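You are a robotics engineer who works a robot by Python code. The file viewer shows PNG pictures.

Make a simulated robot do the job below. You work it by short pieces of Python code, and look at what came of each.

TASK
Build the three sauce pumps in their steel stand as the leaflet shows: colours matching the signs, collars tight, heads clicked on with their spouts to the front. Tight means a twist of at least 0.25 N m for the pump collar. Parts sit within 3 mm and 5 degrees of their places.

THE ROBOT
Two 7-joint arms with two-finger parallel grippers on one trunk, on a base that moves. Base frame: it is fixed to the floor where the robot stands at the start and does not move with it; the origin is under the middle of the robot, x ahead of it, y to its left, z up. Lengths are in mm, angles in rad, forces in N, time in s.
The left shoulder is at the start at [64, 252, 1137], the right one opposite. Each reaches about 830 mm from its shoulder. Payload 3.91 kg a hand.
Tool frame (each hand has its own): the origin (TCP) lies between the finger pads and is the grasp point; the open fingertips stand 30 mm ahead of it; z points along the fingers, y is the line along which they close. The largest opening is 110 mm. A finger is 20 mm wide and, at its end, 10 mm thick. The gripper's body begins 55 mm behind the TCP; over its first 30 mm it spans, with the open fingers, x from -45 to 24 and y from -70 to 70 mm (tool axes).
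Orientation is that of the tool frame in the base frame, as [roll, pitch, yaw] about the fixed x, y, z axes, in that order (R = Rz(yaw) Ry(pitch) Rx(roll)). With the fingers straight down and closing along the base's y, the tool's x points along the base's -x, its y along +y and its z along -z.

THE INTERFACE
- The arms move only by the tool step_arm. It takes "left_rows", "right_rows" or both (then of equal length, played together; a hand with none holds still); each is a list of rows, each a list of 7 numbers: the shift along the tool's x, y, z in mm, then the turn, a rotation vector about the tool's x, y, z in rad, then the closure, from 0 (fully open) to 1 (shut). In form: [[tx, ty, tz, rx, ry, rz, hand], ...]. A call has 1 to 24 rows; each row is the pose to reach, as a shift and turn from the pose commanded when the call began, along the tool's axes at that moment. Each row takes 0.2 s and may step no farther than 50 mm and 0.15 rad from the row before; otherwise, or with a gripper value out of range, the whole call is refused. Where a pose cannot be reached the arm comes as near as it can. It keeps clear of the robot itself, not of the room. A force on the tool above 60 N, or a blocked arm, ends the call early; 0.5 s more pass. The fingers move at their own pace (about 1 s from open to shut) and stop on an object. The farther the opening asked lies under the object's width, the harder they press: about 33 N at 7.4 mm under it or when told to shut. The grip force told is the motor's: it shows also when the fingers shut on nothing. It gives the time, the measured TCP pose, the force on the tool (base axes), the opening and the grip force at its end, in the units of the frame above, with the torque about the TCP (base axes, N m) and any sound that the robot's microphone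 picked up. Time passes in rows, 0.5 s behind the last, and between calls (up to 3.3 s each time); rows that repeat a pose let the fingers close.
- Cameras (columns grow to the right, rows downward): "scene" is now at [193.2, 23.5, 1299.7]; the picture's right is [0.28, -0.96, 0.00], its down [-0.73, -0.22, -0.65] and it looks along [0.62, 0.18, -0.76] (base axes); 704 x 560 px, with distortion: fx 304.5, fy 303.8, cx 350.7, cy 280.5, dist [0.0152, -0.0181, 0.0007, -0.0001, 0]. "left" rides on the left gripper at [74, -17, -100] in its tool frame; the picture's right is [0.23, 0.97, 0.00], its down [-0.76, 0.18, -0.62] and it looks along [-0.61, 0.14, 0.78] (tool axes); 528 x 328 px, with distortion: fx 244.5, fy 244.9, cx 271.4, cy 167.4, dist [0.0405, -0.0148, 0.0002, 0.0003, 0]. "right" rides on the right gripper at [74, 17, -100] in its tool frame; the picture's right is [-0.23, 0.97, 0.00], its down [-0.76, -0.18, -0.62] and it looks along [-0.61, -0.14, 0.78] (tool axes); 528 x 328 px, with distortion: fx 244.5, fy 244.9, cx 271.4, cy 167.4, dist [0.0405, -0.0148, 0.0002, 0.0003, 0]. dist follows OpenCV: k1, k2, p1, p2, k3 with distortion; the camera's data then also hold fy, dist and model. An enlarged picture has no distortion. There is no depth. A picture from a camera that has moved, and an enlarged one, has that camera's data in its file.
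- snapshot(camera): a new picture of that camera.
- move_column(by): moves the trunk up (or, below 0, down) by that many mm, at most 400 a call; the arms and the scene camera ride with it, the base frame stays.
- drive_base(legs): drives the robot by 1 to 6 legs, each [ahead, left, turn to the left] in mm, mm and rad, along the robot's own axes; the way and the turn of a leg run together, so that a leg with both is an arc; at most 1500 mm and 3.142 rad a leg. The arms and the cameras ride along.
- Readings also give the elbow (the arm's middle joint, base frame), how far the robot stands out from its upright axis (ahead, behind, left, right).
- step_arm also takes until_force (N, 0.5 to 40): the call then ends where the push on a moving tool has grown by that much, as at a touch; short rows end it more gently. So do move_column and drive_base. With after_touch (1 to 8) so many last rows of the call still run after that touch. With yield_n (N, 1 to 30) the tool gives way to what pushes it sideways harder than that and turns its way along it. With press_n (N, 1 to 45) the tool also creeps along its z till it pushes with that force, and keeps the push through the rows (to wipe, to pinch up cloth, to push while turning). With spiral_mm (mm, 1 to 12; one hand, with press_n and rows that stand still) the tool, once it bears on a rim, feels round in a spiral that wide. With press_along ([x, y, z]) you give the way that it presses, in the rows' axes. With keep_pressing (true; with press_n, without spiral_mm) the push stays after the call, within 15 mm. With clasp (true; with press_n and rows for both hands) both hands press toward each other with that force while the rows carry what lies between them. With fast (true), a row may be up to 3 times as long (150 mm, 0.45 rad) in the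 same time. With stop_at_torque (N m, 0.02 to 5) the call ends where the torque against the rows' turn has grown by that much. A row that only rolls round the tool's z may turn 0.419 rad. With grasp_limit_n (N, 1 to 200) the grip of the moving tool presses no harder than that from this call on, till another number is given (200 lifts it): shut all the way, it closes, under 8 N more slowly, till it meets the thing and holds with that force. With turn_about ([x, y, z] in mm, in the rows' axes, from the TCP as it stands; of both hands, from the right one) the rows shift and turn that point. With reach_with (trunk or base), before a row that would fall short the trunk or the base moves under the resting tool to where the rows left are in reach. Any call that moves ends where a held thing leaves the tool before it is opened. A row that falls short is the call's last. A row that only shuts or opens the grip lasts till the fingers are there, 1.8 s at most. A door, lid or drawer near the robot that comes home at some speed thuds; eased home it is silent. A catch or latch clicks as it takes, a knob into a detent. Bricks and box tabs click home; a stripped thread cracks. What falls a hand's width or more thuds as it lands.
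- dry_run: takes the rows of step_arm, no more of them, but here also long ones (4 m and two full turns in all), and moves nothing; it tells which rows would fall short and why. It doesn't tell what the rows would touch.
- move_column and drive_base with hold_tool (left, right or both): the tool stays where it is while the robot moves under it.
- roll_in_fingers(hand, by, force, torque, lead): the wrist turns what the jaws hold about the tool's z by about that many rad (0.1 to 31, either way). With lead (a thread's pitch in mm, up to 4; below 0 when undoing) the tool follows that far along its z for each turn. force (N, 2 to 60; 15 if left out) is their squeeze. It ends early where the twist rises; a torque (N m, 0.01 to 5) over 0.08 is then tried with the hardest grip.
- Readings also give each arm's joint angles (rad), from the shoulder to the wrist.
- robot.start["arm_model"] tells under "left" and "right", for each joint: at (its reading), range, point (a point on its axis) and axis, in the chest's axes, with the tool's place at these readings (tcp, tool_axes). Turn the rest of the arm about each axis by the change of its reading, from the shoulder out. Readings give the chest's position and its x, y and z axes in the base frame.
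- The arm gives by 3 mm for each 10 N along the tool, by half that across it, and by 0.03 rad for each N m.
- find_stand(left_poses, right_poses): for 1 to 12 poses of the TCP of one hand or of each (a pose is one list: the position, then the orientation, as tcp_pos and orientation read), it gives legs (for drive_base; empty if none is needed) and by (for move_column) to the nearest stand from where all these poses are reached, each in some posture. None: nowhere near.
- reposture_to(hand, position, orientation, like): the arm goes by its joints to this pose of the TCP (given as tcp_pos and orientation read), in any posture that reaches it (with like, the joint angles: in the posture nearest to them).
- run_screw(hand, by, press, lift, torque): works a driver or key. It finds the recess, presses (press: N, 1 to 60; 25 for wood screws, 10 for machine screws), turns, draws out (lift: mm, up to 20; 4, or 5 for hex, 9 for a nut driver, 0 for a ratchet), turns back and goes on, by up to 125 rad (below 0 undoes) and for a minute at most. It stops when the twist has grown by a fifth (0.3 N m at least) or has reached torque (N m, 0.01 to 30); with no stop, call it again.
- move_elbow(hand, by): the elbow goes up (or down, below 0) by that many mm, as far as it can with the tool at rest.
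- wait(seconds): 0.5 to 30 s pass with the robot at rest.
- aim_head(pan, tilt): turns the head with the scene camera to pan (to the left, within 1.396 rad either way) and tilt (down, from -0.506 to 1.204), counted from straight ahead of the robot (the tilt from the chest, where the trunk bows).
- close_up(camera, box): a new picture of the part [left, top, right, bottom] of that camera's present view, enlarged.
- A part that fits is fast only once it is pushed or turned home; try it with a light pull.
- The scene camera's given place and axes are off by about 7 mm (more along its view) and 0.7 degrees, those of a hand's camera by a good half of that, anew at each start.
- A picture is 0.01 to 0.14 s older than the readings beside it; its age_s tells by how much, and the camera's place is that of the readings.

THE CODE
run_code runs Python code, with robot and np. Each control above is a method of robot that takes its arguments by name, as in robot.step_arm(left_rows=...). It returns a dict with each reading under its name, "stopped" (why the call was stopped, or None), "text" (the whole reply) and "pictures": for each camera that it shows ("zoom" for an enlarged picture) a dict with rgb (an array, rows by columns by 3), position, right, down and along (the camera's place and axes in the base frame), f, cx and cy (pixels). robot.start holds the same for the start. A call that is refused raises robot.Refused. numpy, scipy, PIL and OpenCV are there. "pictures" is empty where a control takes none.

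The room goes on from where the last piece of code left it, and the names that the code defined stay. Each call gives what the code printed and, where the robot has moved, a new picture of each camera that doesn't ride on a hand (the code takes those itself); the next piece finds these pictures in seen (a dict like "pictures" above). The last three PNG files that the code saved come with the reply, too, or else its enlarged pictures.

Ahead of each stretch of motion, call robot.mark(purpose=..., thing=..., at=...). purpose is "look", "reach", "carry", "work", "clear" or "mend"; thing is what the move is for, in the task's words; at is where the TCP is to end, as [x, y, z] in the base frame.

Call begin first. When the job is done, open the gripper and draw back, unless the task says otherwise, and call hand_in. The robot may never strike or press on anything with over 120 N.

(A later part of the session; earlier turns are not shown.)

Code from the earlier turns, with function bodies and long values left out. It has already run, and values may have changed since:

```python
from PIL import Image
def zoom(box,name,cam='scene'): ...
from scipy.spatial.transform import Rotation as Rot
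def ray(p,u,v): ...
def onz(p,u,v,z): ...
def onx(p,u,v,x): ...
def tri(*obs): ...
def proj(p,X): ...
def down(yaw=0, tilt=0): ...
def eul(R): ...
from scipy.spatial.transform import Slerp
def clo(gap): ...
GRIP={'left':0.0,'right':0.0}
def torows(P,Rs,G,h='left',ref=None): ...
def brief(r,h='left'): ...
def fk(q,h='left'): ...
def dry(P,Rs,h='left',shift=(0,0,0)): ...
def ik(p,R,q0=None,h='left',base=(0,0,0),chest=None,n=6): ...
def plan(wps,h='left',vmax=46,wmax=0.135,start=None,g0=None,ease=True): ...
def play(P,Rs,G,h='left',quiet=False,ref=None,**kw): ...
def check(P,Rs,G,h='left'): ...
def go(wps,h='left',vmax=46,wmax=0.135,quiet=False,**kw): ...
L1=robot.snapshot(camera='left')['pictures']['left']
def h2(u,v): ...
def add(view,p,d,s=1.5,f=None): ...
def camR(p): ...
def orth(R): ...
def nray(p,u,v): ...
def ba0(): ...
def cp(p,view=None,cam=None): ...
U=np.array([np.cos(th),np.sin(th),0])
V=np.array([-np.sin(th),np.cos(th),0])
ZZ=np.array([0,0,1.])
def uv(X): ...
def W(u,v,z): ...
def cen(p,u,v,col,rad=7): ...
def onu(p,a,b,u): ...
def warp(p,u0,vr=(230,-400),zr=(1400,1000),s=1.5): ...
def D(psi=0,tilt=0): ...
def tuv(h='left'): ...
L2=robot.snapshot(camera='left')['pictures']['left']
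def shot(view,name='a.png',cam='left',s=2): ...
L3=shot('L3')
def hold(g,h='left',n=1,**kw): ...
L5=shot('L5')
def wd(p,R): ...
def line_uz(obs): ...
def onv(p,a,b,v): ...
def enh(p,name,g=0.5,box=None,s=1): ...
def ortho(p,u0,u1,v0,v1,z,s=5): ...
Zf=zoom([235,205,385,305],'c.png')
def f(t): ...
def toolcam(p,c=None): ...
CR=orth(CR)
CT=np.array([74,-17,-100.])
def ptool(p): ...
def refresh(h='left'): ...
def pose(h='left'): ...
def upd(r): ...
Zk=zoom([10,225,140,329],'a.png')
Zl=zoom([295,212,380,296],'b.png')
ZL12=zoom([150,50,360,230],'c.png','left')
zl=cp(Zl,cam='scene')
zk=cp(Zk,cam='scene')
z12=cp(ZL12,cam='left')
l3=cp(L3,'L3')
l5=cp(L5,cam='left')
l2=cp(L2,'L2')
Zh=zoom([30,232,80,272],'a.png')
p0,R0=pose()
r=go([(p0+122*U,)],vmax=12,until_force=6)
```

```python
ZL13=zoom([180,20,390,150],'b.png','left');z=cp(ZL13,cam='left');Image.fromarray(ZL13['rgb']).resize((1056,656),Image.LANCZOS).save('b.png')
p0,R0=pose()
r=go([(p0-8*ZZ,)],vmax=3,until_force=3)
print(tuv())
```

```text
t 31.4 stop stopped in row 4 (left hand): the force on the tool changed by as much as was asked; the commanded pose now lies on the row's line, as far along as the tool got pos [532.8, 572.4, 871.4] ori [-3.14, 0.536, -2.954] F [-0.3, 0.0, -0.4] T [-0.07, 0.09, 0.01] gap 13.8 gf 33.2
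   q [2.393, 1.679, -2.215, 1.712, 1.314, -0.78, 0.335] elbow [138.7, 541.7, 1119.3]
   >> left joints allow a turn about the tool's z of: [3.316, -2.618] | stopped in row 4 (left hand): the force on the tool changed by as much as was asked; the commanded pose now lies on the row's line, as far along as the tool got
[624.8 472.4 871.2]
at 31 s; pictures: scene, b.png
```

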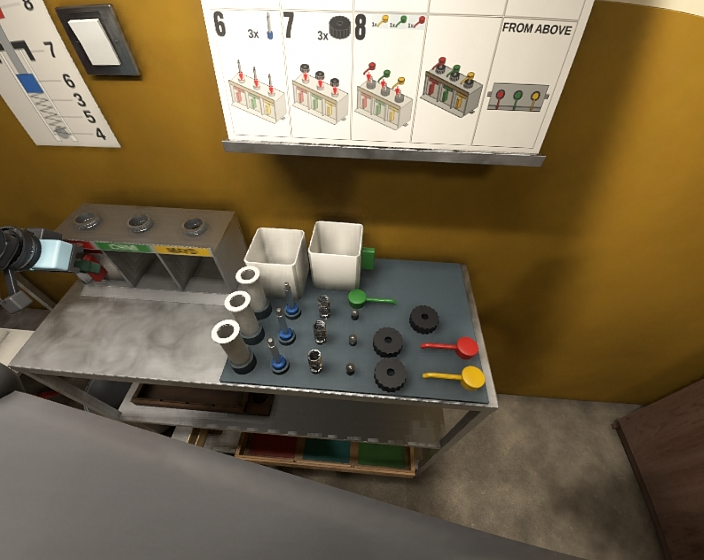

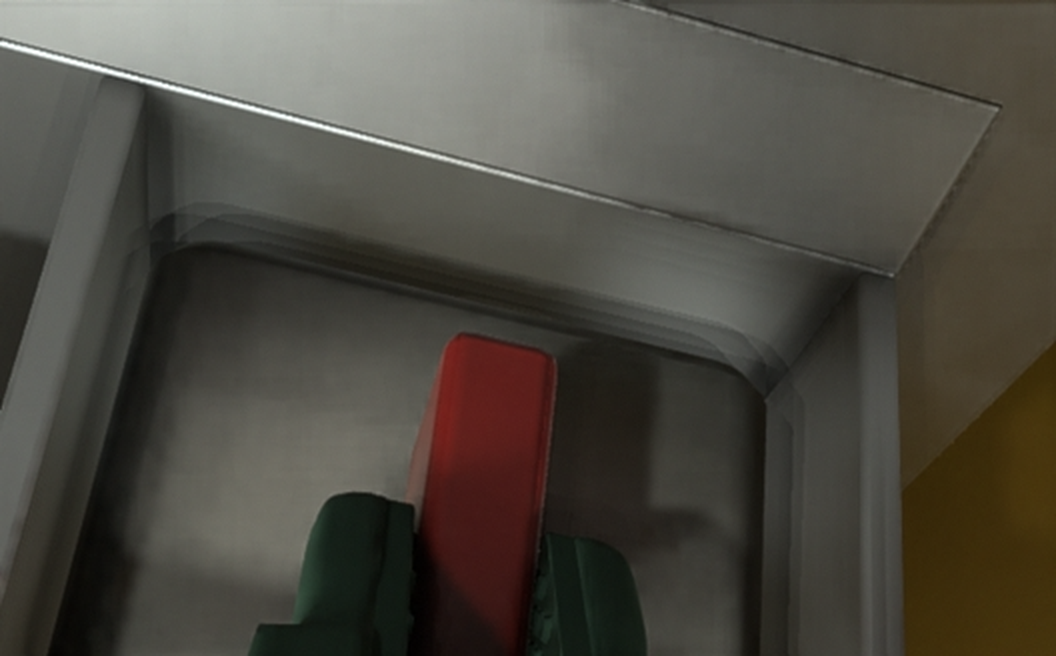

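```python
z=cp(ZL13,cam='left')
print('bay',[uv(onu(z,*h2(*q),638)) for q in [(104,76),(146,88),(860,275),(895,279)]],'ramp',uv(onz(z,*h2(1000,105),781)))
robot.mark(purpose='clear',thing='ketchup jar',at=W(600,472,914).round().tolist())
r=hold(clo(36))
p0,R0=pose()
robot.mark(purpose='reach',thing='mayo jar',at=W(601,98,955).round().tolist())
r=go([(p0-45*R0[:,2],None,clo(40)),(W(575,400,965),D(0,30),clo(80)),(W(570,220,990),None,0.0),(W(601,98,955),D(-0.5,30),0.0)])
print(tuv());L8=shot('L8');Zg=zoom([20,195,200,339],'b.png')
```

```text
bay [array([638. , 416.4, 790.5]), array([638. , 421.8, 790.7]), array([638. , 522.1, 791.8]), array([638. , 527.5, 791. ])] ramp [615.8 529.8 781. ]
t 31.9 stop None pos [533.7, 572.3, 871.2] ori [-3.14, 0.536, -2.954] F [-0.3, 0.1, -0.5] T [-0.02, 0.02, 0.03] gap 35.6 gf 0.1
   q [2.391, 1.676, -2.215, 1.707, 1.318, -0.778, 0.335] elbow [139.5, 539.4, 1120.6]
   >> left joints allow a turn about the tool's z of: [3.316, -2.618]
t 34.7 stop None pos [573.5, 200.7, 955.6] ori [3.136, 0.525, -2.976] F [0.7, 0.4, -0.2] T [0.04, 0.01, -0.01] gap 108.5 gf 0.0
   q [2.265, 0.946, -1.925, 2.234, 1.044, -1.323, 1.557] elbow [359.0, 459.3, 1184.0]
   >> left joints allow a turn about the tool's z of: [4.712, -1.571]
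[599.5  98.5 954.8]
at 35 s; pictures: scene, a.png, b.png
```

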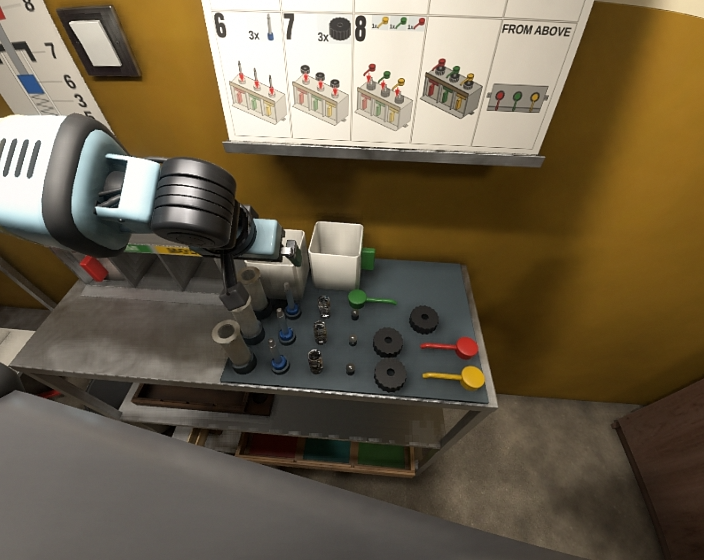

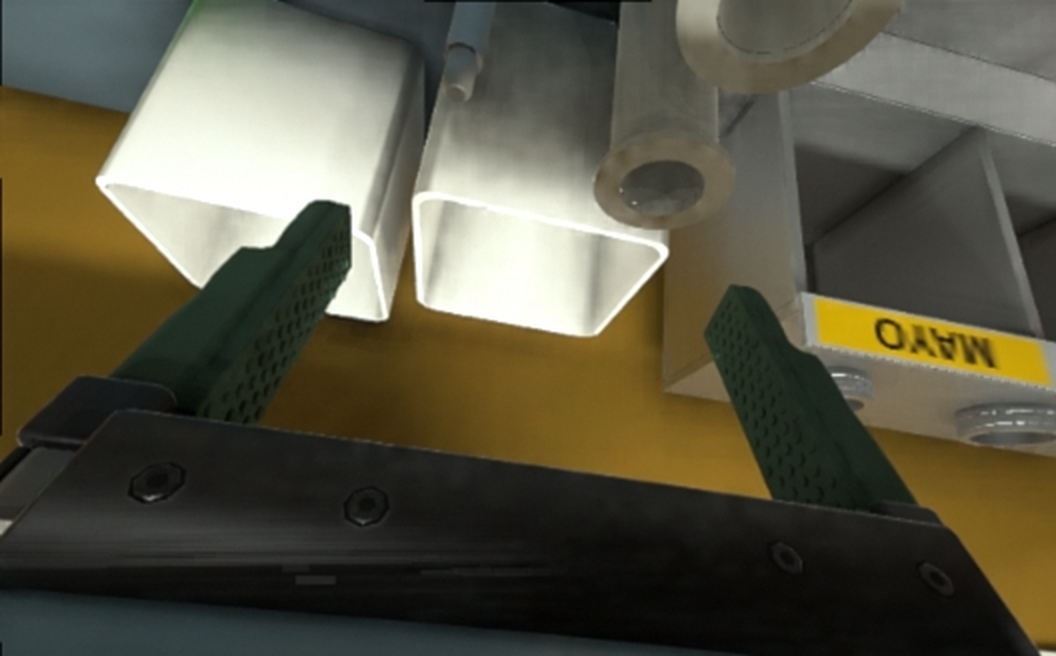

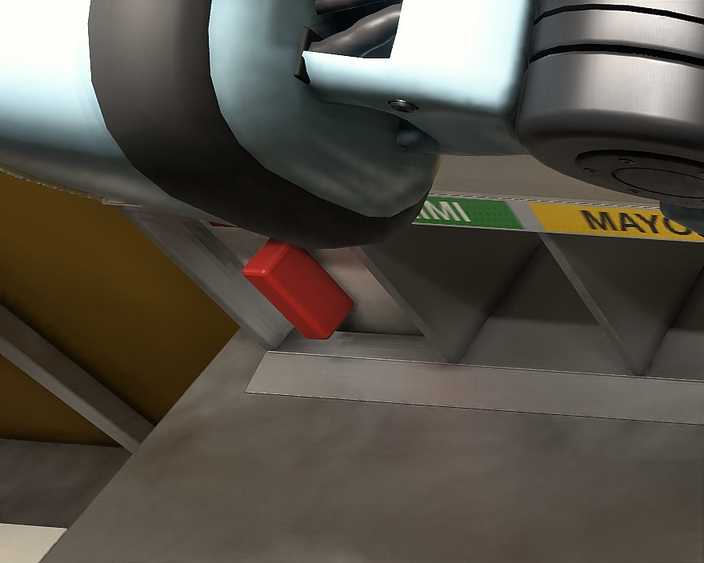

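```python
ZL14=zoom([190,60,390,184],'c.png','left');ZL15=zoom([370,20,528,200],'b.png','left')
add('L8',ZL15,{},1)
z=cp(ZL14,cam='left')
print('rim front',line_uz([(cp(L8,cam='left'),*h2(520,211)),(cp(Zf,cam='scene'),160,320),(cp(L1,'L1'),*h2(590,269))]))
Image.fromarray(ortho(z,580,745,30,165,898,5)).save('a.png')
```

```text
rim front (array([629.9, 898.1]), array([ 0.8, -1.6,  0.8]))
at 35 s; pictures: c.png, b.png, a.png
```

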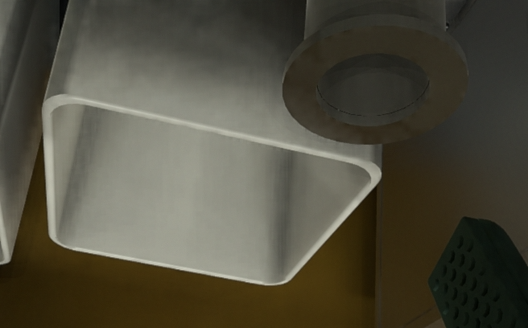

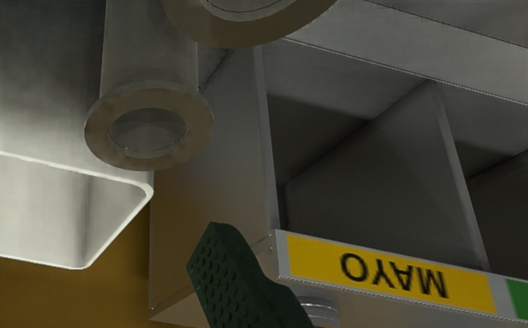

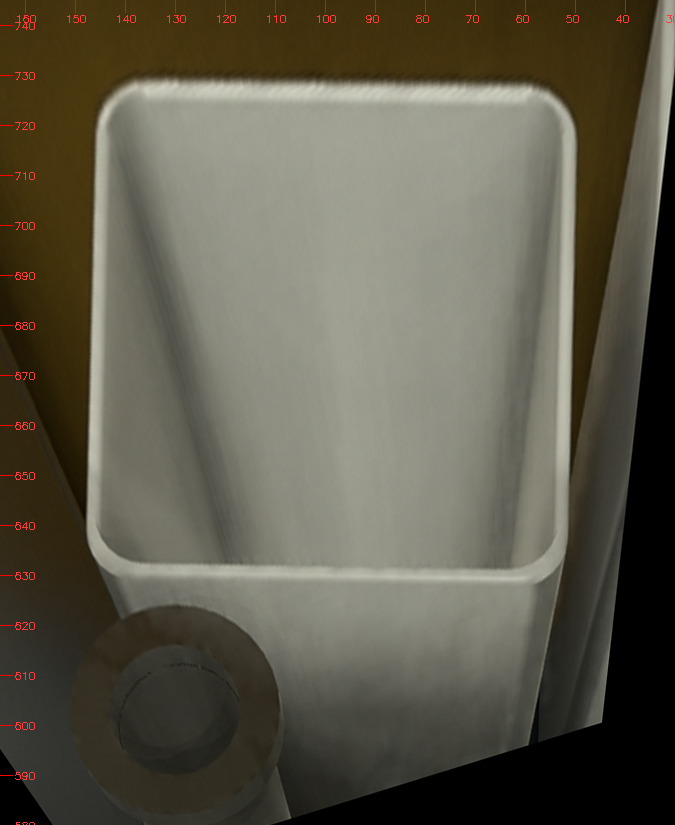

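```python
robot.mark(purpose='reach',thing='mayo jar',at=W(639,99.3,887).round().tolist())
r=go([(W(615,99.5,928),D(-1.3,30)),(W(639,99.4,887),D(-1.3,30))],vmax=22)
if not r['stopped'] and np.linalg.norm(r['left_force'])<3:
    r=hold(1.0)
print(tuv());L9=shot('L9')
```

```text
t 36.1 stop None pos [613.0, 208.7, 887.1] ori [-3.137, 0.523, -2.996] F [0.3, 0.0, 0.9] T [-0.01, -0.02, -0.03] gap 108.5 gf 0.0
   q [2.131, 0.895, -1.983, 2.054, 0.915, -1.155, 1.513] elbow [375.4, 450.8, 1151.6]
   >> left joints allow a turn about the tool's z of: [4.712, -1.745]
t 37.2 stop None pos [612.6, 208.4, 887.1] ori [-3.137, 0.523, -2.996] F [0.5, -0.6, 1.0] T [-0.01, 0.04, 0.02] gap 97.1 gf 32.6
   q [2.131, 0.895, -1.981, 2.054, 0.915, -1.157, 1.513] elbow [375.4, 450.8, 1151.6]
   >> left joints allow a turn about the tool's z of: [4.712, -1.745]
[639.5 100.  887.6]
at 37 s; pictures: scene, a.png
```

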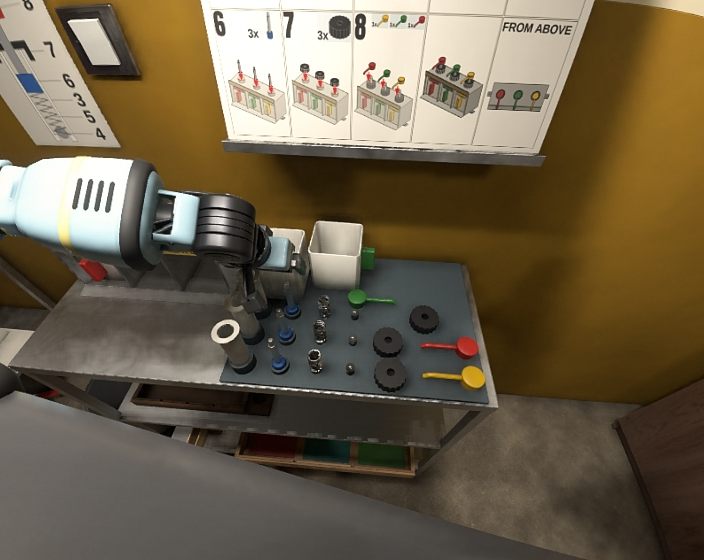

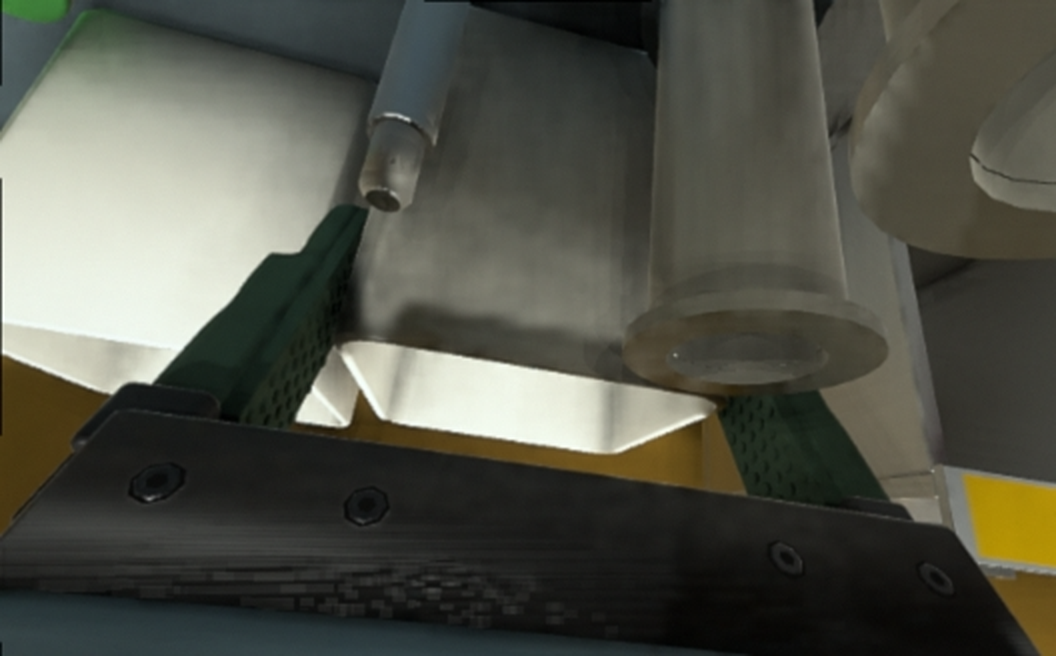

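```python
ZP=zoom([150,30,250,120],'b.png','left');ZC=zoom([300,110,460,210],'c.png','left')
robot.mark(purpose='carry',thing='mayo jar',at=W(540,385,880).round().tolist())
wps=[(W(640,100,960),),(W(639,100,1018),),(W(612,135,1043),D(-10,30)),(W(565,280,1045),D(-55,30)),(W(540,380,1015),D(-89.5,30)),(W(540,385,892),)]
P,Rs,G=plan(wps,vmax=40);print([wd(p,R) for p,R in zip(P,Rs)])
jb=np.array([[a,b,-100] for a in(-10,90) for b in(-48,48)]+[[116,0,-63]]);R0=pose()[1]
for p,R in zip(P,Rs):
    Q=np.array([uv(p+R@R0.T@W(*j)) for j in jb]);print(uv(p).round(),'umax',Q[:,0].max().round(),'v',Q[:,1].min().round(),Q[:,1].max().round(),'zb',Q[:,2].min().round())
print(check(P,Rs,G))
```

```text
[377, 373, 372, 373, 352, 339, 335, 338, 347, 359, 375, 393, 412, 433, 452, 466, 467, 469, 473, 475]
[640. 100. 908.] umax 756.0 v 52.0 148.0 zb 808.0
[640. 100. 946.] umax 756.0 v 52.0 148.0 zb 846.0
[640. 100. 985.] umax 756.0 v 52.0 148.0 zb 885.0
[ 638.  101. 1022.] umax 754.0 v 52.0 149.0 zb 922.0
[ 618.  126. 1041.] umax 733.0 v 68.0 175.0 zb 940.0
[ 604.  152. 1044.] umax 716.0 v 85.0 202.0 zb 943.0
[ 594.  177. 1044.] umax 702.0 v 100.0 226.0 zb 944.0
[ 586.  201. 1044.] umax 688.0 v 116.0 248.0 zb 944.0
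[ 579.  224. 1045.] umax 680.0 v 134.0 270.0 zb 944.0
[ 573.  248. 1045.] umax 672.0 v 152.0 290.0 zb 944.0
[ 568.  271. 1045.] umax 662.0 v 171.0 309.0 zb 945.0
[ 561.  294. 1044.] umax 650.0 v 193.0 329.0 zb 944.0
[ 554.  321. 1041.] umax 636.0 v 216.0 351.0 zb 941.0
[ 547.  347. 1035.] umax 621.0 v 237.0 372.0 zb 935.0
[ 542.  369. 1027.] umax 606.0 v 255.0 387.0 zb 926.0
[ 540.  380. 1016.] umax 593.0 v 264.0 392.0 zb 916.0
[540. 383. 981.] umax 592.0 v 267.0 395.0 zb 881.0
[540. 384. 943.] umax 592.0 v 269.0 396.0 zb 843.0
[540. 385. 905.] umax 592.0 v 269.0 397.0 zb 805.0
[540. 385. 892.] umax 592.0 v 269.0 397.0 zb 792.0
every row is in reach
at 37 s; pictures: scene, b.png, c.png
```

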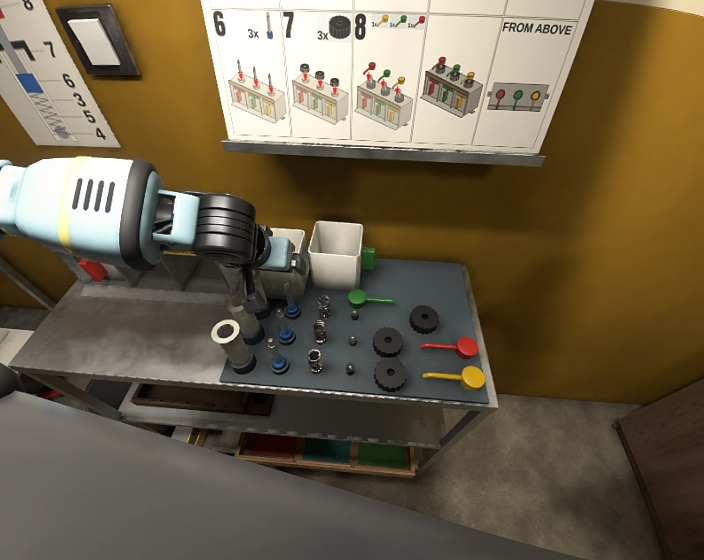

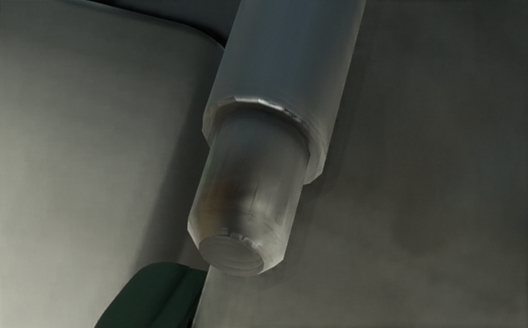

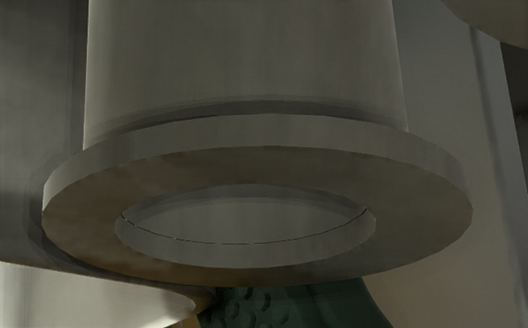

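```python
r=go([(W(640,100,1020),)],vmax=36)
L10=shot('L10');print(tuv())
```

```text
t 38.6 stop None pos [612.2, 207.6, 1021.2] ori [-3.136, 0.523, -2.995] F [0.2, -0.2, -1.6] T [-0.03, 0.07, 0.0] gap 97.1 gf 33.1
   q [2.386, 0.93, -1.857, 2.086, 1.246, -1.326, 1.351] elbow [357.4, 454.7, 1211.0]
   >> left joints allow a turn about the tool's z of: [4.363, -1.745]
[ 638.8   99.2 1019.4]
at 39 s; pictures: scene, a.png
```

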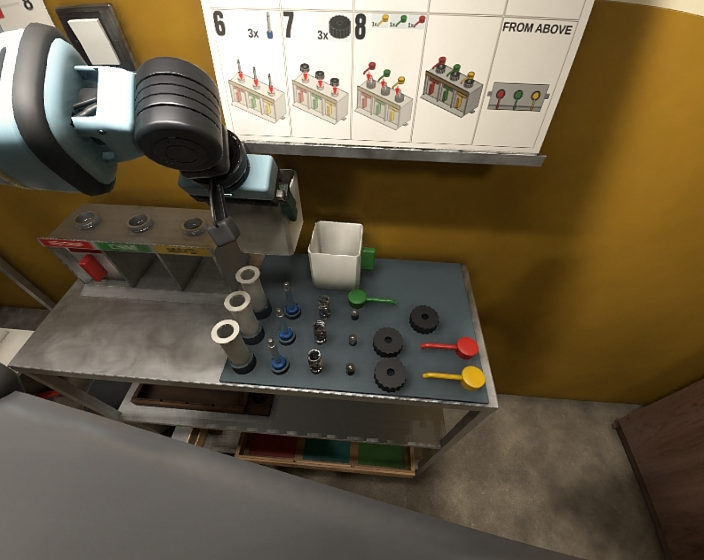

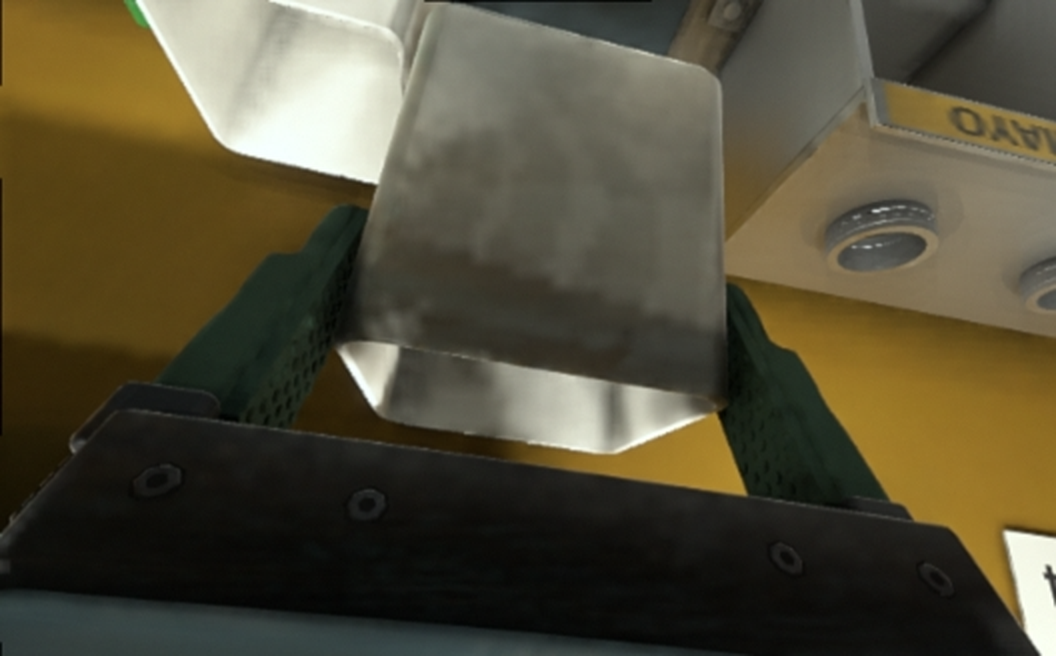

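```python
CIR=[]  # stored zooms for circle fits: (view, picture, names)
CIR.append(('L10',zoom([396,85,484,140],'b.png','left'),['nY']))
robot.mark(purpose='carry',thing='mayo jar',at=W(540,385,880).round().tolist())
r=go([(W(612,135,1043),D(-10,30)),(W(565,280,1045),D(-55,30)),(W(540,380,1015),D(-89.5,30)),(W(540,385,890),)],vmax=44,quiet=True)
r=go([(W(540,385,872),)],vmax=4,until_force=3.5)
print(tuv());L11=shot('L11')
```

```text
t 43.8 stop stopped in row 5 (left hand): the force on the tool changed by as much as was asked; the commanded pose now lies on the row's line, as far along as the tool got pos [465.4, 472.4, 879.9] ori [3.136, 0.526, 1.752] F [1.3, -0.4, 0.3] T [0.06, 0.11, -0.04] gap 97.1 gf 32.9
   q [2.149, 1.642, -1.962, 1.655, 2.086, -1.227, -1.541] elbow [151.8, 542.2, 1130.8]
   >> left joints allow a turn about the tool's z of: [1.396, -4.538] | stopped in row 5 (left hand): the force on the tool changed by as much as was asked; the commanded pose now lies on the row's line, as far along as the tool got
[541.2 385.3 879.6]
at 44 s; pictures: scene, b.png, a.png
```

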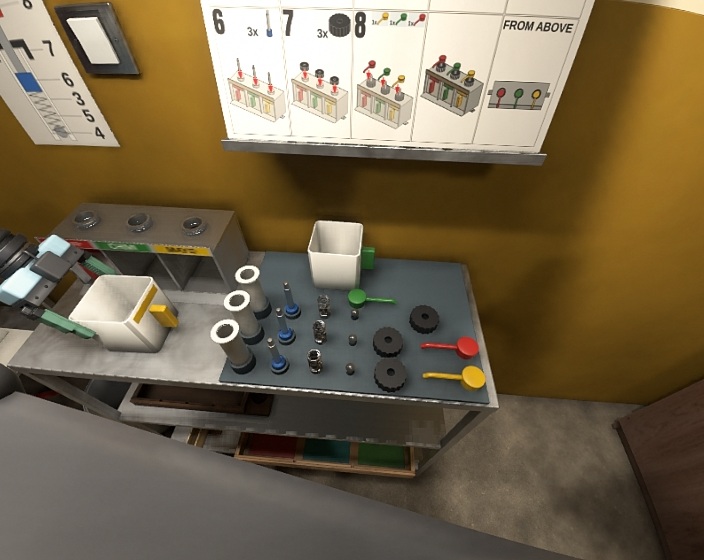

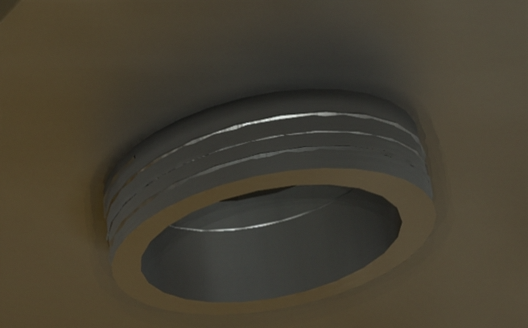

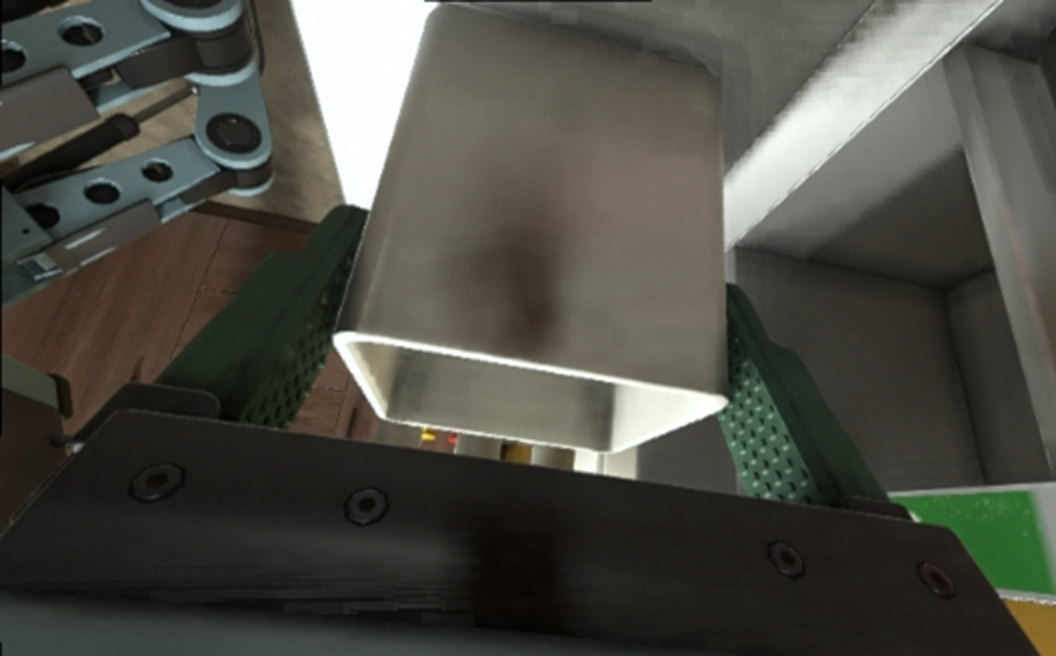

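```python
robot.mark(purpose='clear',thing='mayo jar',at=W(541,405,935).round().tolist())
r=hold(0.0)
robot.mark(purpose='reach',thing='mayo jar handle',at=W(541,255,914).round().tolist())
r=go([(W(541.2,403,930),D(-89.5,27),0.0),(W(541,340,958),D(-89.5,5),clo(80)),(W(541,262,945),D(-89.5,-17),clo(45)),(W(541,255,914),D(-89.5,-20),clo(36))],vmax=40)
print(tuv());L12=shot('L12');Zg=zoom([60,230,220,370],'b.png')
```

```text
t 44.8 stop None pos [465.4, 472.3, 879.8] ori [3.136, 0.526, 1.752] F [1.0, -0.2, 0.9] T [-0.02, 0.0, 0.02] gap 110.2 gf 0.1
   q [2.149, 1.642, -1.962, 1.655, 2.086, -1.229, -1.539] elbow [151.8, 542.2, 1130.8]
   >> left joints allow a turn about the tool's z of: [1.396, -4.538]
t 47.0 stop None pos [489.4, 346.2, 915.5] ori [-3.139, -0.35, 1.754] F [0.5, -0.9, 0.1] T [-0.01, -0.02, -0.02] gap 36.5 gf 0.1
   q [2.105, 1.192, -1.819, 2.121, 1.349, -1.723, -0.456] elbow [295.1, 508.4, 1145.9]
   >> left joints allow a turn about the tool's z of: [2.443, -3.491]
[541.6 254.1 914.1]
at 47 s; pictures: scene, a.png, b.png
```

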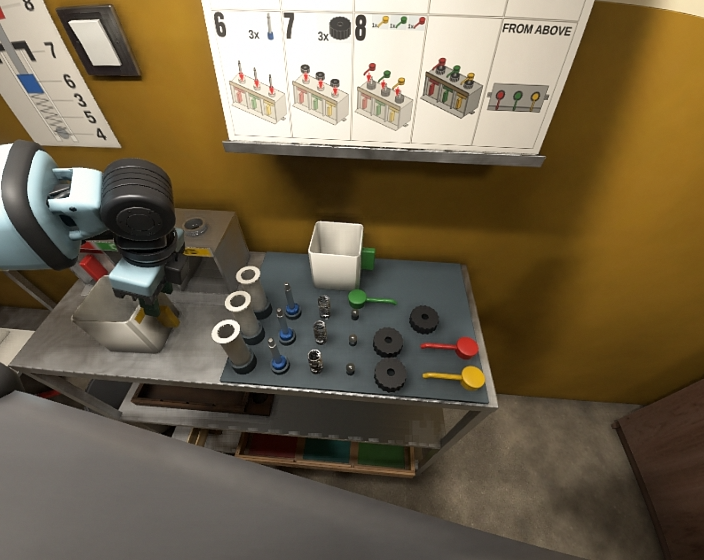

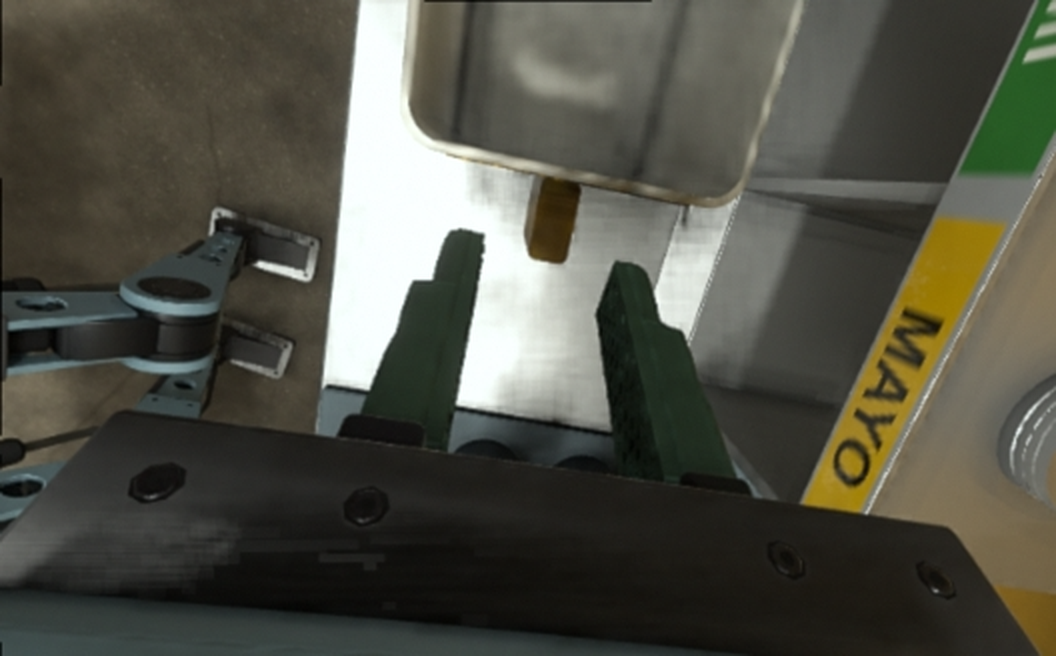

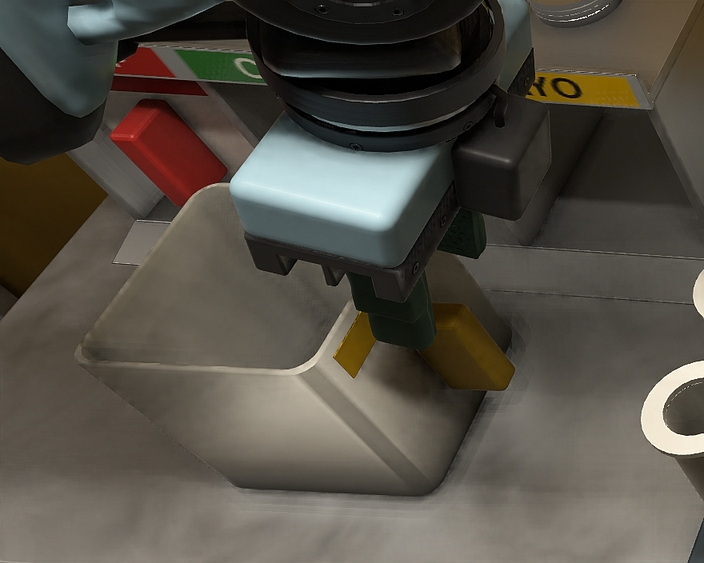

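```python
ZL16=zoom([190,0,410,137],'c.png','left');ZL17=zoom([350,50,510,220],'b.png','left')
z=cp(ZL16,cam='left')
Image.fromarray(ortho(z,480,610,255,370,890,6)).save('a.png')
Image.fromarray(ZL17['rgb']).resize((1056,656),Image.LANCZOS).save('b.png')
```

```text
at 47 s; pictures: c.png, a.png, b.png
```

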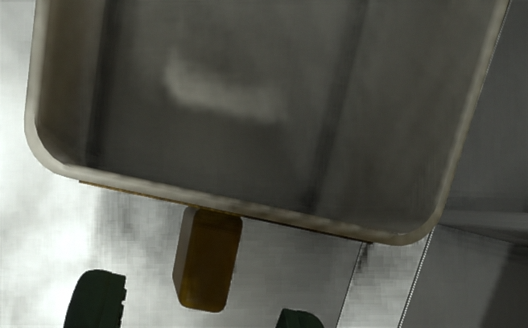

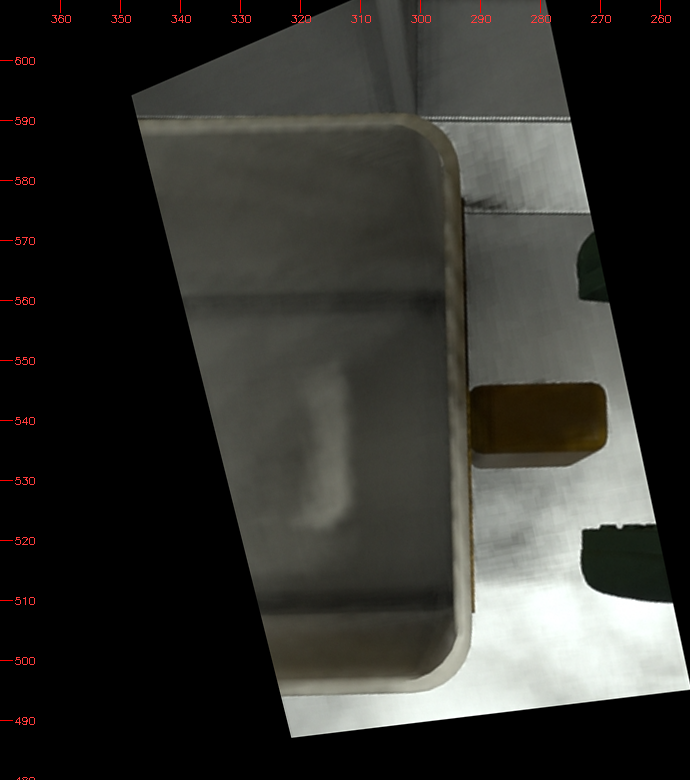

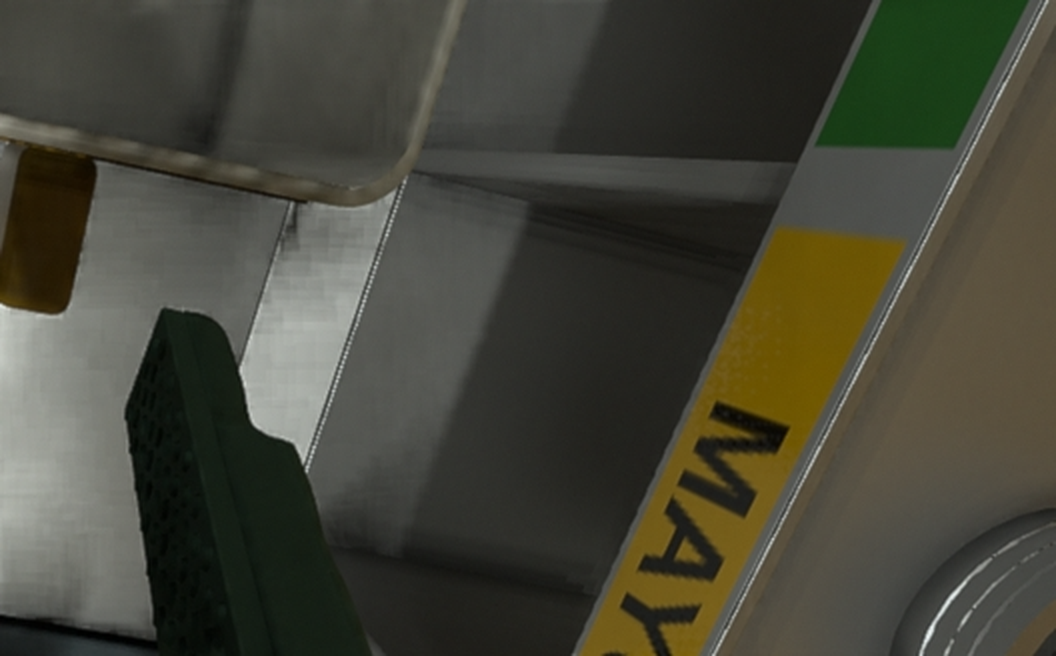

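```python
z=cp(ZL17,cam='left')
print('div top',uv(onu(z,*h2(795,163),638)),uv(onu(z,*h2(778,205),638)),'bot',uv(onu(z,*h2(420,149),638)),uv(onu(z,*h2(412,172),638)))
print('floor edge',uv(onz(z,*h2(400,195),789)),uv(onz(z,*h2(310,460),789)),'right wall',uv(onz(z,*h2(335,546),789)),uv(onz(z,*h2(595,598),789)))
print('labels',uv(onu(z,*h2(816,147),635)),uv(onu(z,*h2(955,149),635)),uv(onu(z,*h2(777,228),635)),uv(onu(z,*h2(905,240),635)))
z=cp(ZL15,cam='left');print('L8 div',uv(onu(z,428,80,638)),uv(onu(z,438,82,638)),'wall',uv(onu(z,257,50,638)),uv(onu(z,265,50,638)),uv(onu(z,272,225,638)),uv(onu(z,279,225,638)))
robot.mark(purpose='reach',thing='mayo jar handle',at=W(542.3,270,866).round().tolist())
r=go([(W(542.3,269.5,866),D(-89.1,-20),clo(30))],vmax=22)
if not r['stopped'] and np.linalg.norm(r['left_force'])<3:
    r=hold(1.0)
print(tuv());L13=shot('L13')
```

```text
div top [638.  312.7 901.9] [638.  307.  902.3] bot [638.  312.5 791.5] [638.  307.  791.4]
floor edge [638.1 301.1 789. ] [637.8 228.8 789. ] right wall [653.2 205.5 789. ] [736.9 204.5 789. ]
labels [635.  314.3 907.5] [635.  314.4 925.7] [635.  303.6 907.2] [635.  304.  925.2]
L8 div [638.  308.2 786.9] [638.  314.8 786.4] wall [638.  203.2 798.4] [638.  207.9 796.9] [638.  202.3 900. ] [638.  205.7 899.3]
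t 48.2 stop None pos [486.4, 360.3, 866.2] ori [3.14, -0.352, 1.754] F [0.4, -0.7, 0.8] T [-0.01, -0.02, 0.01] gap 30.6 gf 0.0
   q [2.058, 1.203, -1.911, 2.087, 1.255, -1.604, -0.463] elbow [293.3, 509.5, 1138.9]
   >> left joints allow a turn about the tool's z of: [2.443, -3.491]
t 49.0 stop None pos [486.4, 360.4, 866.2] ori [3.14, -0.349, 1.758] F [0.2, -0.9, 0.3] T [-0.02, 0.03, -0.05] gap 13.7 gf 33.0
   q [2.056, 1.203, -1.911, 2.086, 1.258, -1.606, -0.459] elbow [293.3, 509.5, 1138.9]
   >> left joints allow a turn about the tool's z of: [2.443, -3.491]
[541.2 270.3 866.2]
at 49 s; pictures: scene, a.png
```

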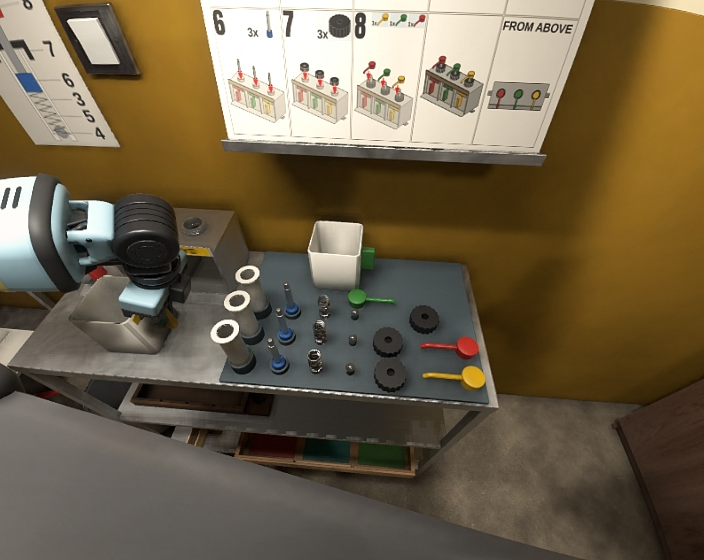

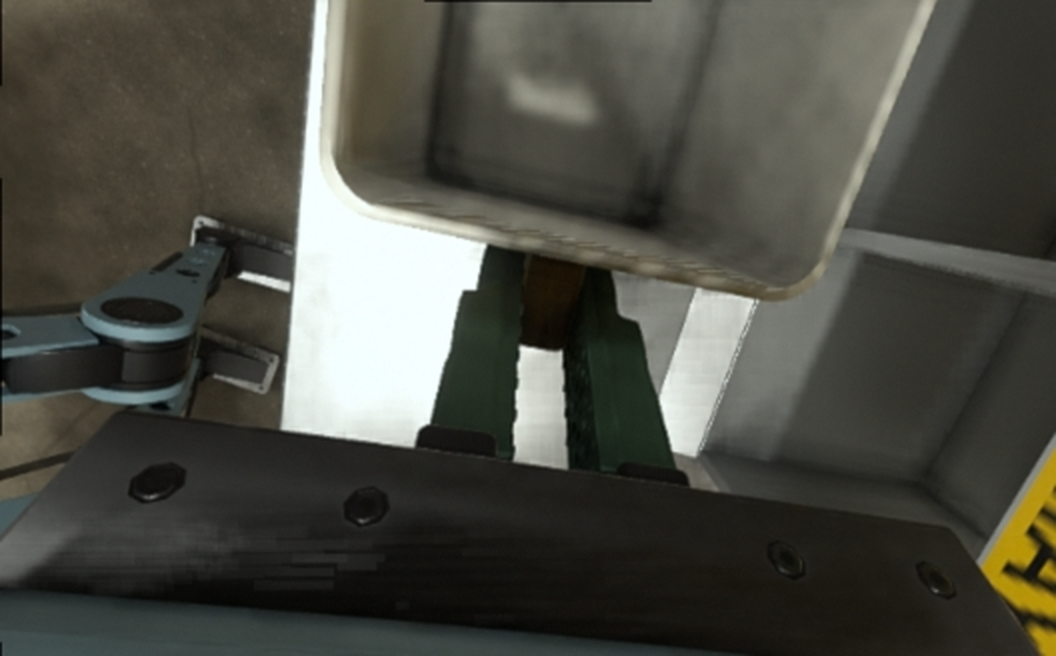

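```python
def boxpts(x0,x1,y0,y1,z0,z1,s=8):
    g=np.stack(np.meshgrid(*[np.linspace(a,b,max(2,int((b-a)/s)+1)) for a,b in((x0,x1),(y0,y1),(z0,z1))]),-1).reshape(-1,3);return g
def handpts(gap):
    h=gap/2;d={}
    d['finger']=np.vstack([boxpts(-10,10,h,h+10,0,30,4),boxpts(-10,10,-h-10,-h,0,30,4),boxpts(-10,10,h,h+18,-55,0,5),boxpts(-10,10,-h-18,-h,-55,0,5)])
    d['body']=np.vstack([boxpts(-24,24,-70,70,-110,-55),boxpts(-45,-24,-25,25,-100,-55)])
    d['cam']=CT+boxpts(-24,24,-24,24,-30,3)@CR.T
    a=np.linspace(0,6.28,16);d['wrist']=np.array([[52*np.cos(t),52*np.sin(t),z] for t in a for z in np.arange(-235,-110,15)])
    return d
OBS={'ledge':('b',658,790,-302,133,1088,1420),'wall':('b',783,900,-900,1000,0,2000),'stand':('b',638,759,201,528,780,914),'sign':('b',634,638,199,530,906,929),'mat':('b',450,770,-310,162,770,789),'table':('b',444,780,-312,548,760,781),'switch':('b',765,790,268,375,1145,1240),'jarG':('b',664,762,-94,34,780,898)}
for i,v in enumerate((257.7,364.5,471.3)): OBS['neck%d'%i]=('c',697,v,21,900,929)
for i,u in enumerate((485.5,541.7,598)):
    OBS['cyl%d'%i]=('c',u,128,21.5,780,905);OBS['pis%d'%i]=('c',u,63,6,780,886);OBS['pisb%d'%i]=('c',u,63,16,780,812);OBS['spr%d'%i]=('c',u,1,12,780,850);OBS['ball%d'%i]=('c',u,-61,8,780,815)
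for i,(u,v) in enumerate(((480.5,-130),(541,-126),(597,-197))): OBS['col%d'%i]=('c',u,v,28,780,814)
for n,(u,v) in dict(hG=(634,-64),hR=(539.5,-268),hY=(483.5,-267.5)).items(): OBS[n]=('c',u,v,18,780,813)
MUV=np.stack([U,V,ZZ])
def sdist(Q,o):
    if o[0]=='b':
        lo=np.array(o[1::2]);hi=np.array(o[2::2]);d=np.maximum(lo-Q,Q-hi)
    else:
        d=np.stack([np.hypot(Q[:,0]-o[1],Q[:,1]-o[2])-o[3],np.maximum(o[4]-Q[:,2],Q[:,2]-o[5])],1)
    return (np.linalg.norm(np.maximum(d,0),axis=1)+np.minimum(d.max(1),0)).min()
def clear(P,Rs,G,load=None,skip=(),lim=14,gap=None):
    res={};p0,R0=pose();PP_=np.vstack([p0,P]);RR=np.concatenate([[R0],Rs]);GG=np.r_[GRIP['left'],G]
    for i in range(len(P)):
        for f in (0.34,0.67,1.0):
            p=PP_[i]*(1-f)+PP_[i+1]*f;R=Slerp([0,1],Rot.from_matrix(RR[i:i+2]))(f).as_matrix()
            d=handpts(gap if gap is not None else 110*(1-min(GG[i],GG[i+1])))
            if load is not None: d['load']=load
            for k,pts in d.items():
                Q=(p+pts@R.T)@MUV.T
                for n,o in OBS.items():
                    if n in skip: continue
                    s=sdist(Q,o)
                    if s<lim and s<res.get((k,n),(1e9,))[0]: res[(k,n)]=(round(float(s),1),i)
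    return res,'wrist dist',min(wd(p,R) for p,R in zip(P,Rs)),max(wd(p,R) for p,R in zip(P,Rs))
def totool(Quv):
    p0,R0=pose();return (np.array(Quv)@MUV-p0)@R0
load=totool(boxpts(493,590,294,395,781.5,890))
def tcp_at(cu,cv,z,psi,rad=74): 
    a=np.radians(psi);return W(cu+rad*np.cos(a),cv+rad*np.sin(a),z)
wps=[(tcp_at(541,344,880,-92),D(-92,-20))]+[(tcp_at(cu,cv,880,ps),D(ps,-20)) for cu,cv,ps in [(546,338,-120),(554,315,-150),(570,268,-175)]]+[(W(503,257.5,878.5),D(-179.8,-20))]
P,Rs,G=plan(wps,vmax=35,wmax=0.14);print(clear(P,Rs,G,load,gap=14),check(P,Rs,G),len(P))
```

```text
({('load', 'table'): (5.1, 0), ('load', 'sign'): (6.8, 12), ('load', 'stand'): (9.7, 12)}, 'wrist dist', 271, 364) every row is in reach 13
at 49 s; pictures: scene
```

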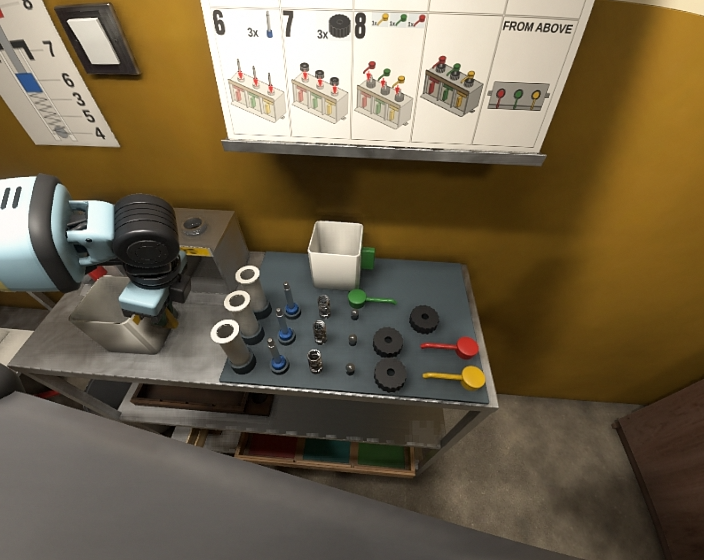

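```python
ZL18=zoom([140,0,480,170],'c.png','left')
robot.mark(purpose='carry',thing='mayo jar',at=W(503,257.5,878.5).round().tolist())
r=play(P,Rs,G)
print(tuv());L14=shot('L14');Zg=zoom([110,215,260,345],'b.png')
```

```text
t 52.1 stop None pos [451.1, 339.8, 879.2] ori [3.14, -0.351, 0.177] F [-0.3, -0.5, -1.8] T [-0.03, 0.11, -0.02] gap 13.7 gf 33.3
   q [1.997, 1.569, -1.869, 2.424, 0.986, -1.196, -1.983] elbow [175.1, 540.6, 1132.2]
   >> left joints allow a turn about the tool's z of: [0.873, -4.887]
[503.9 257.6 877.7]
at 52 s; pictures: scene, c.png, a.png, b.png
```

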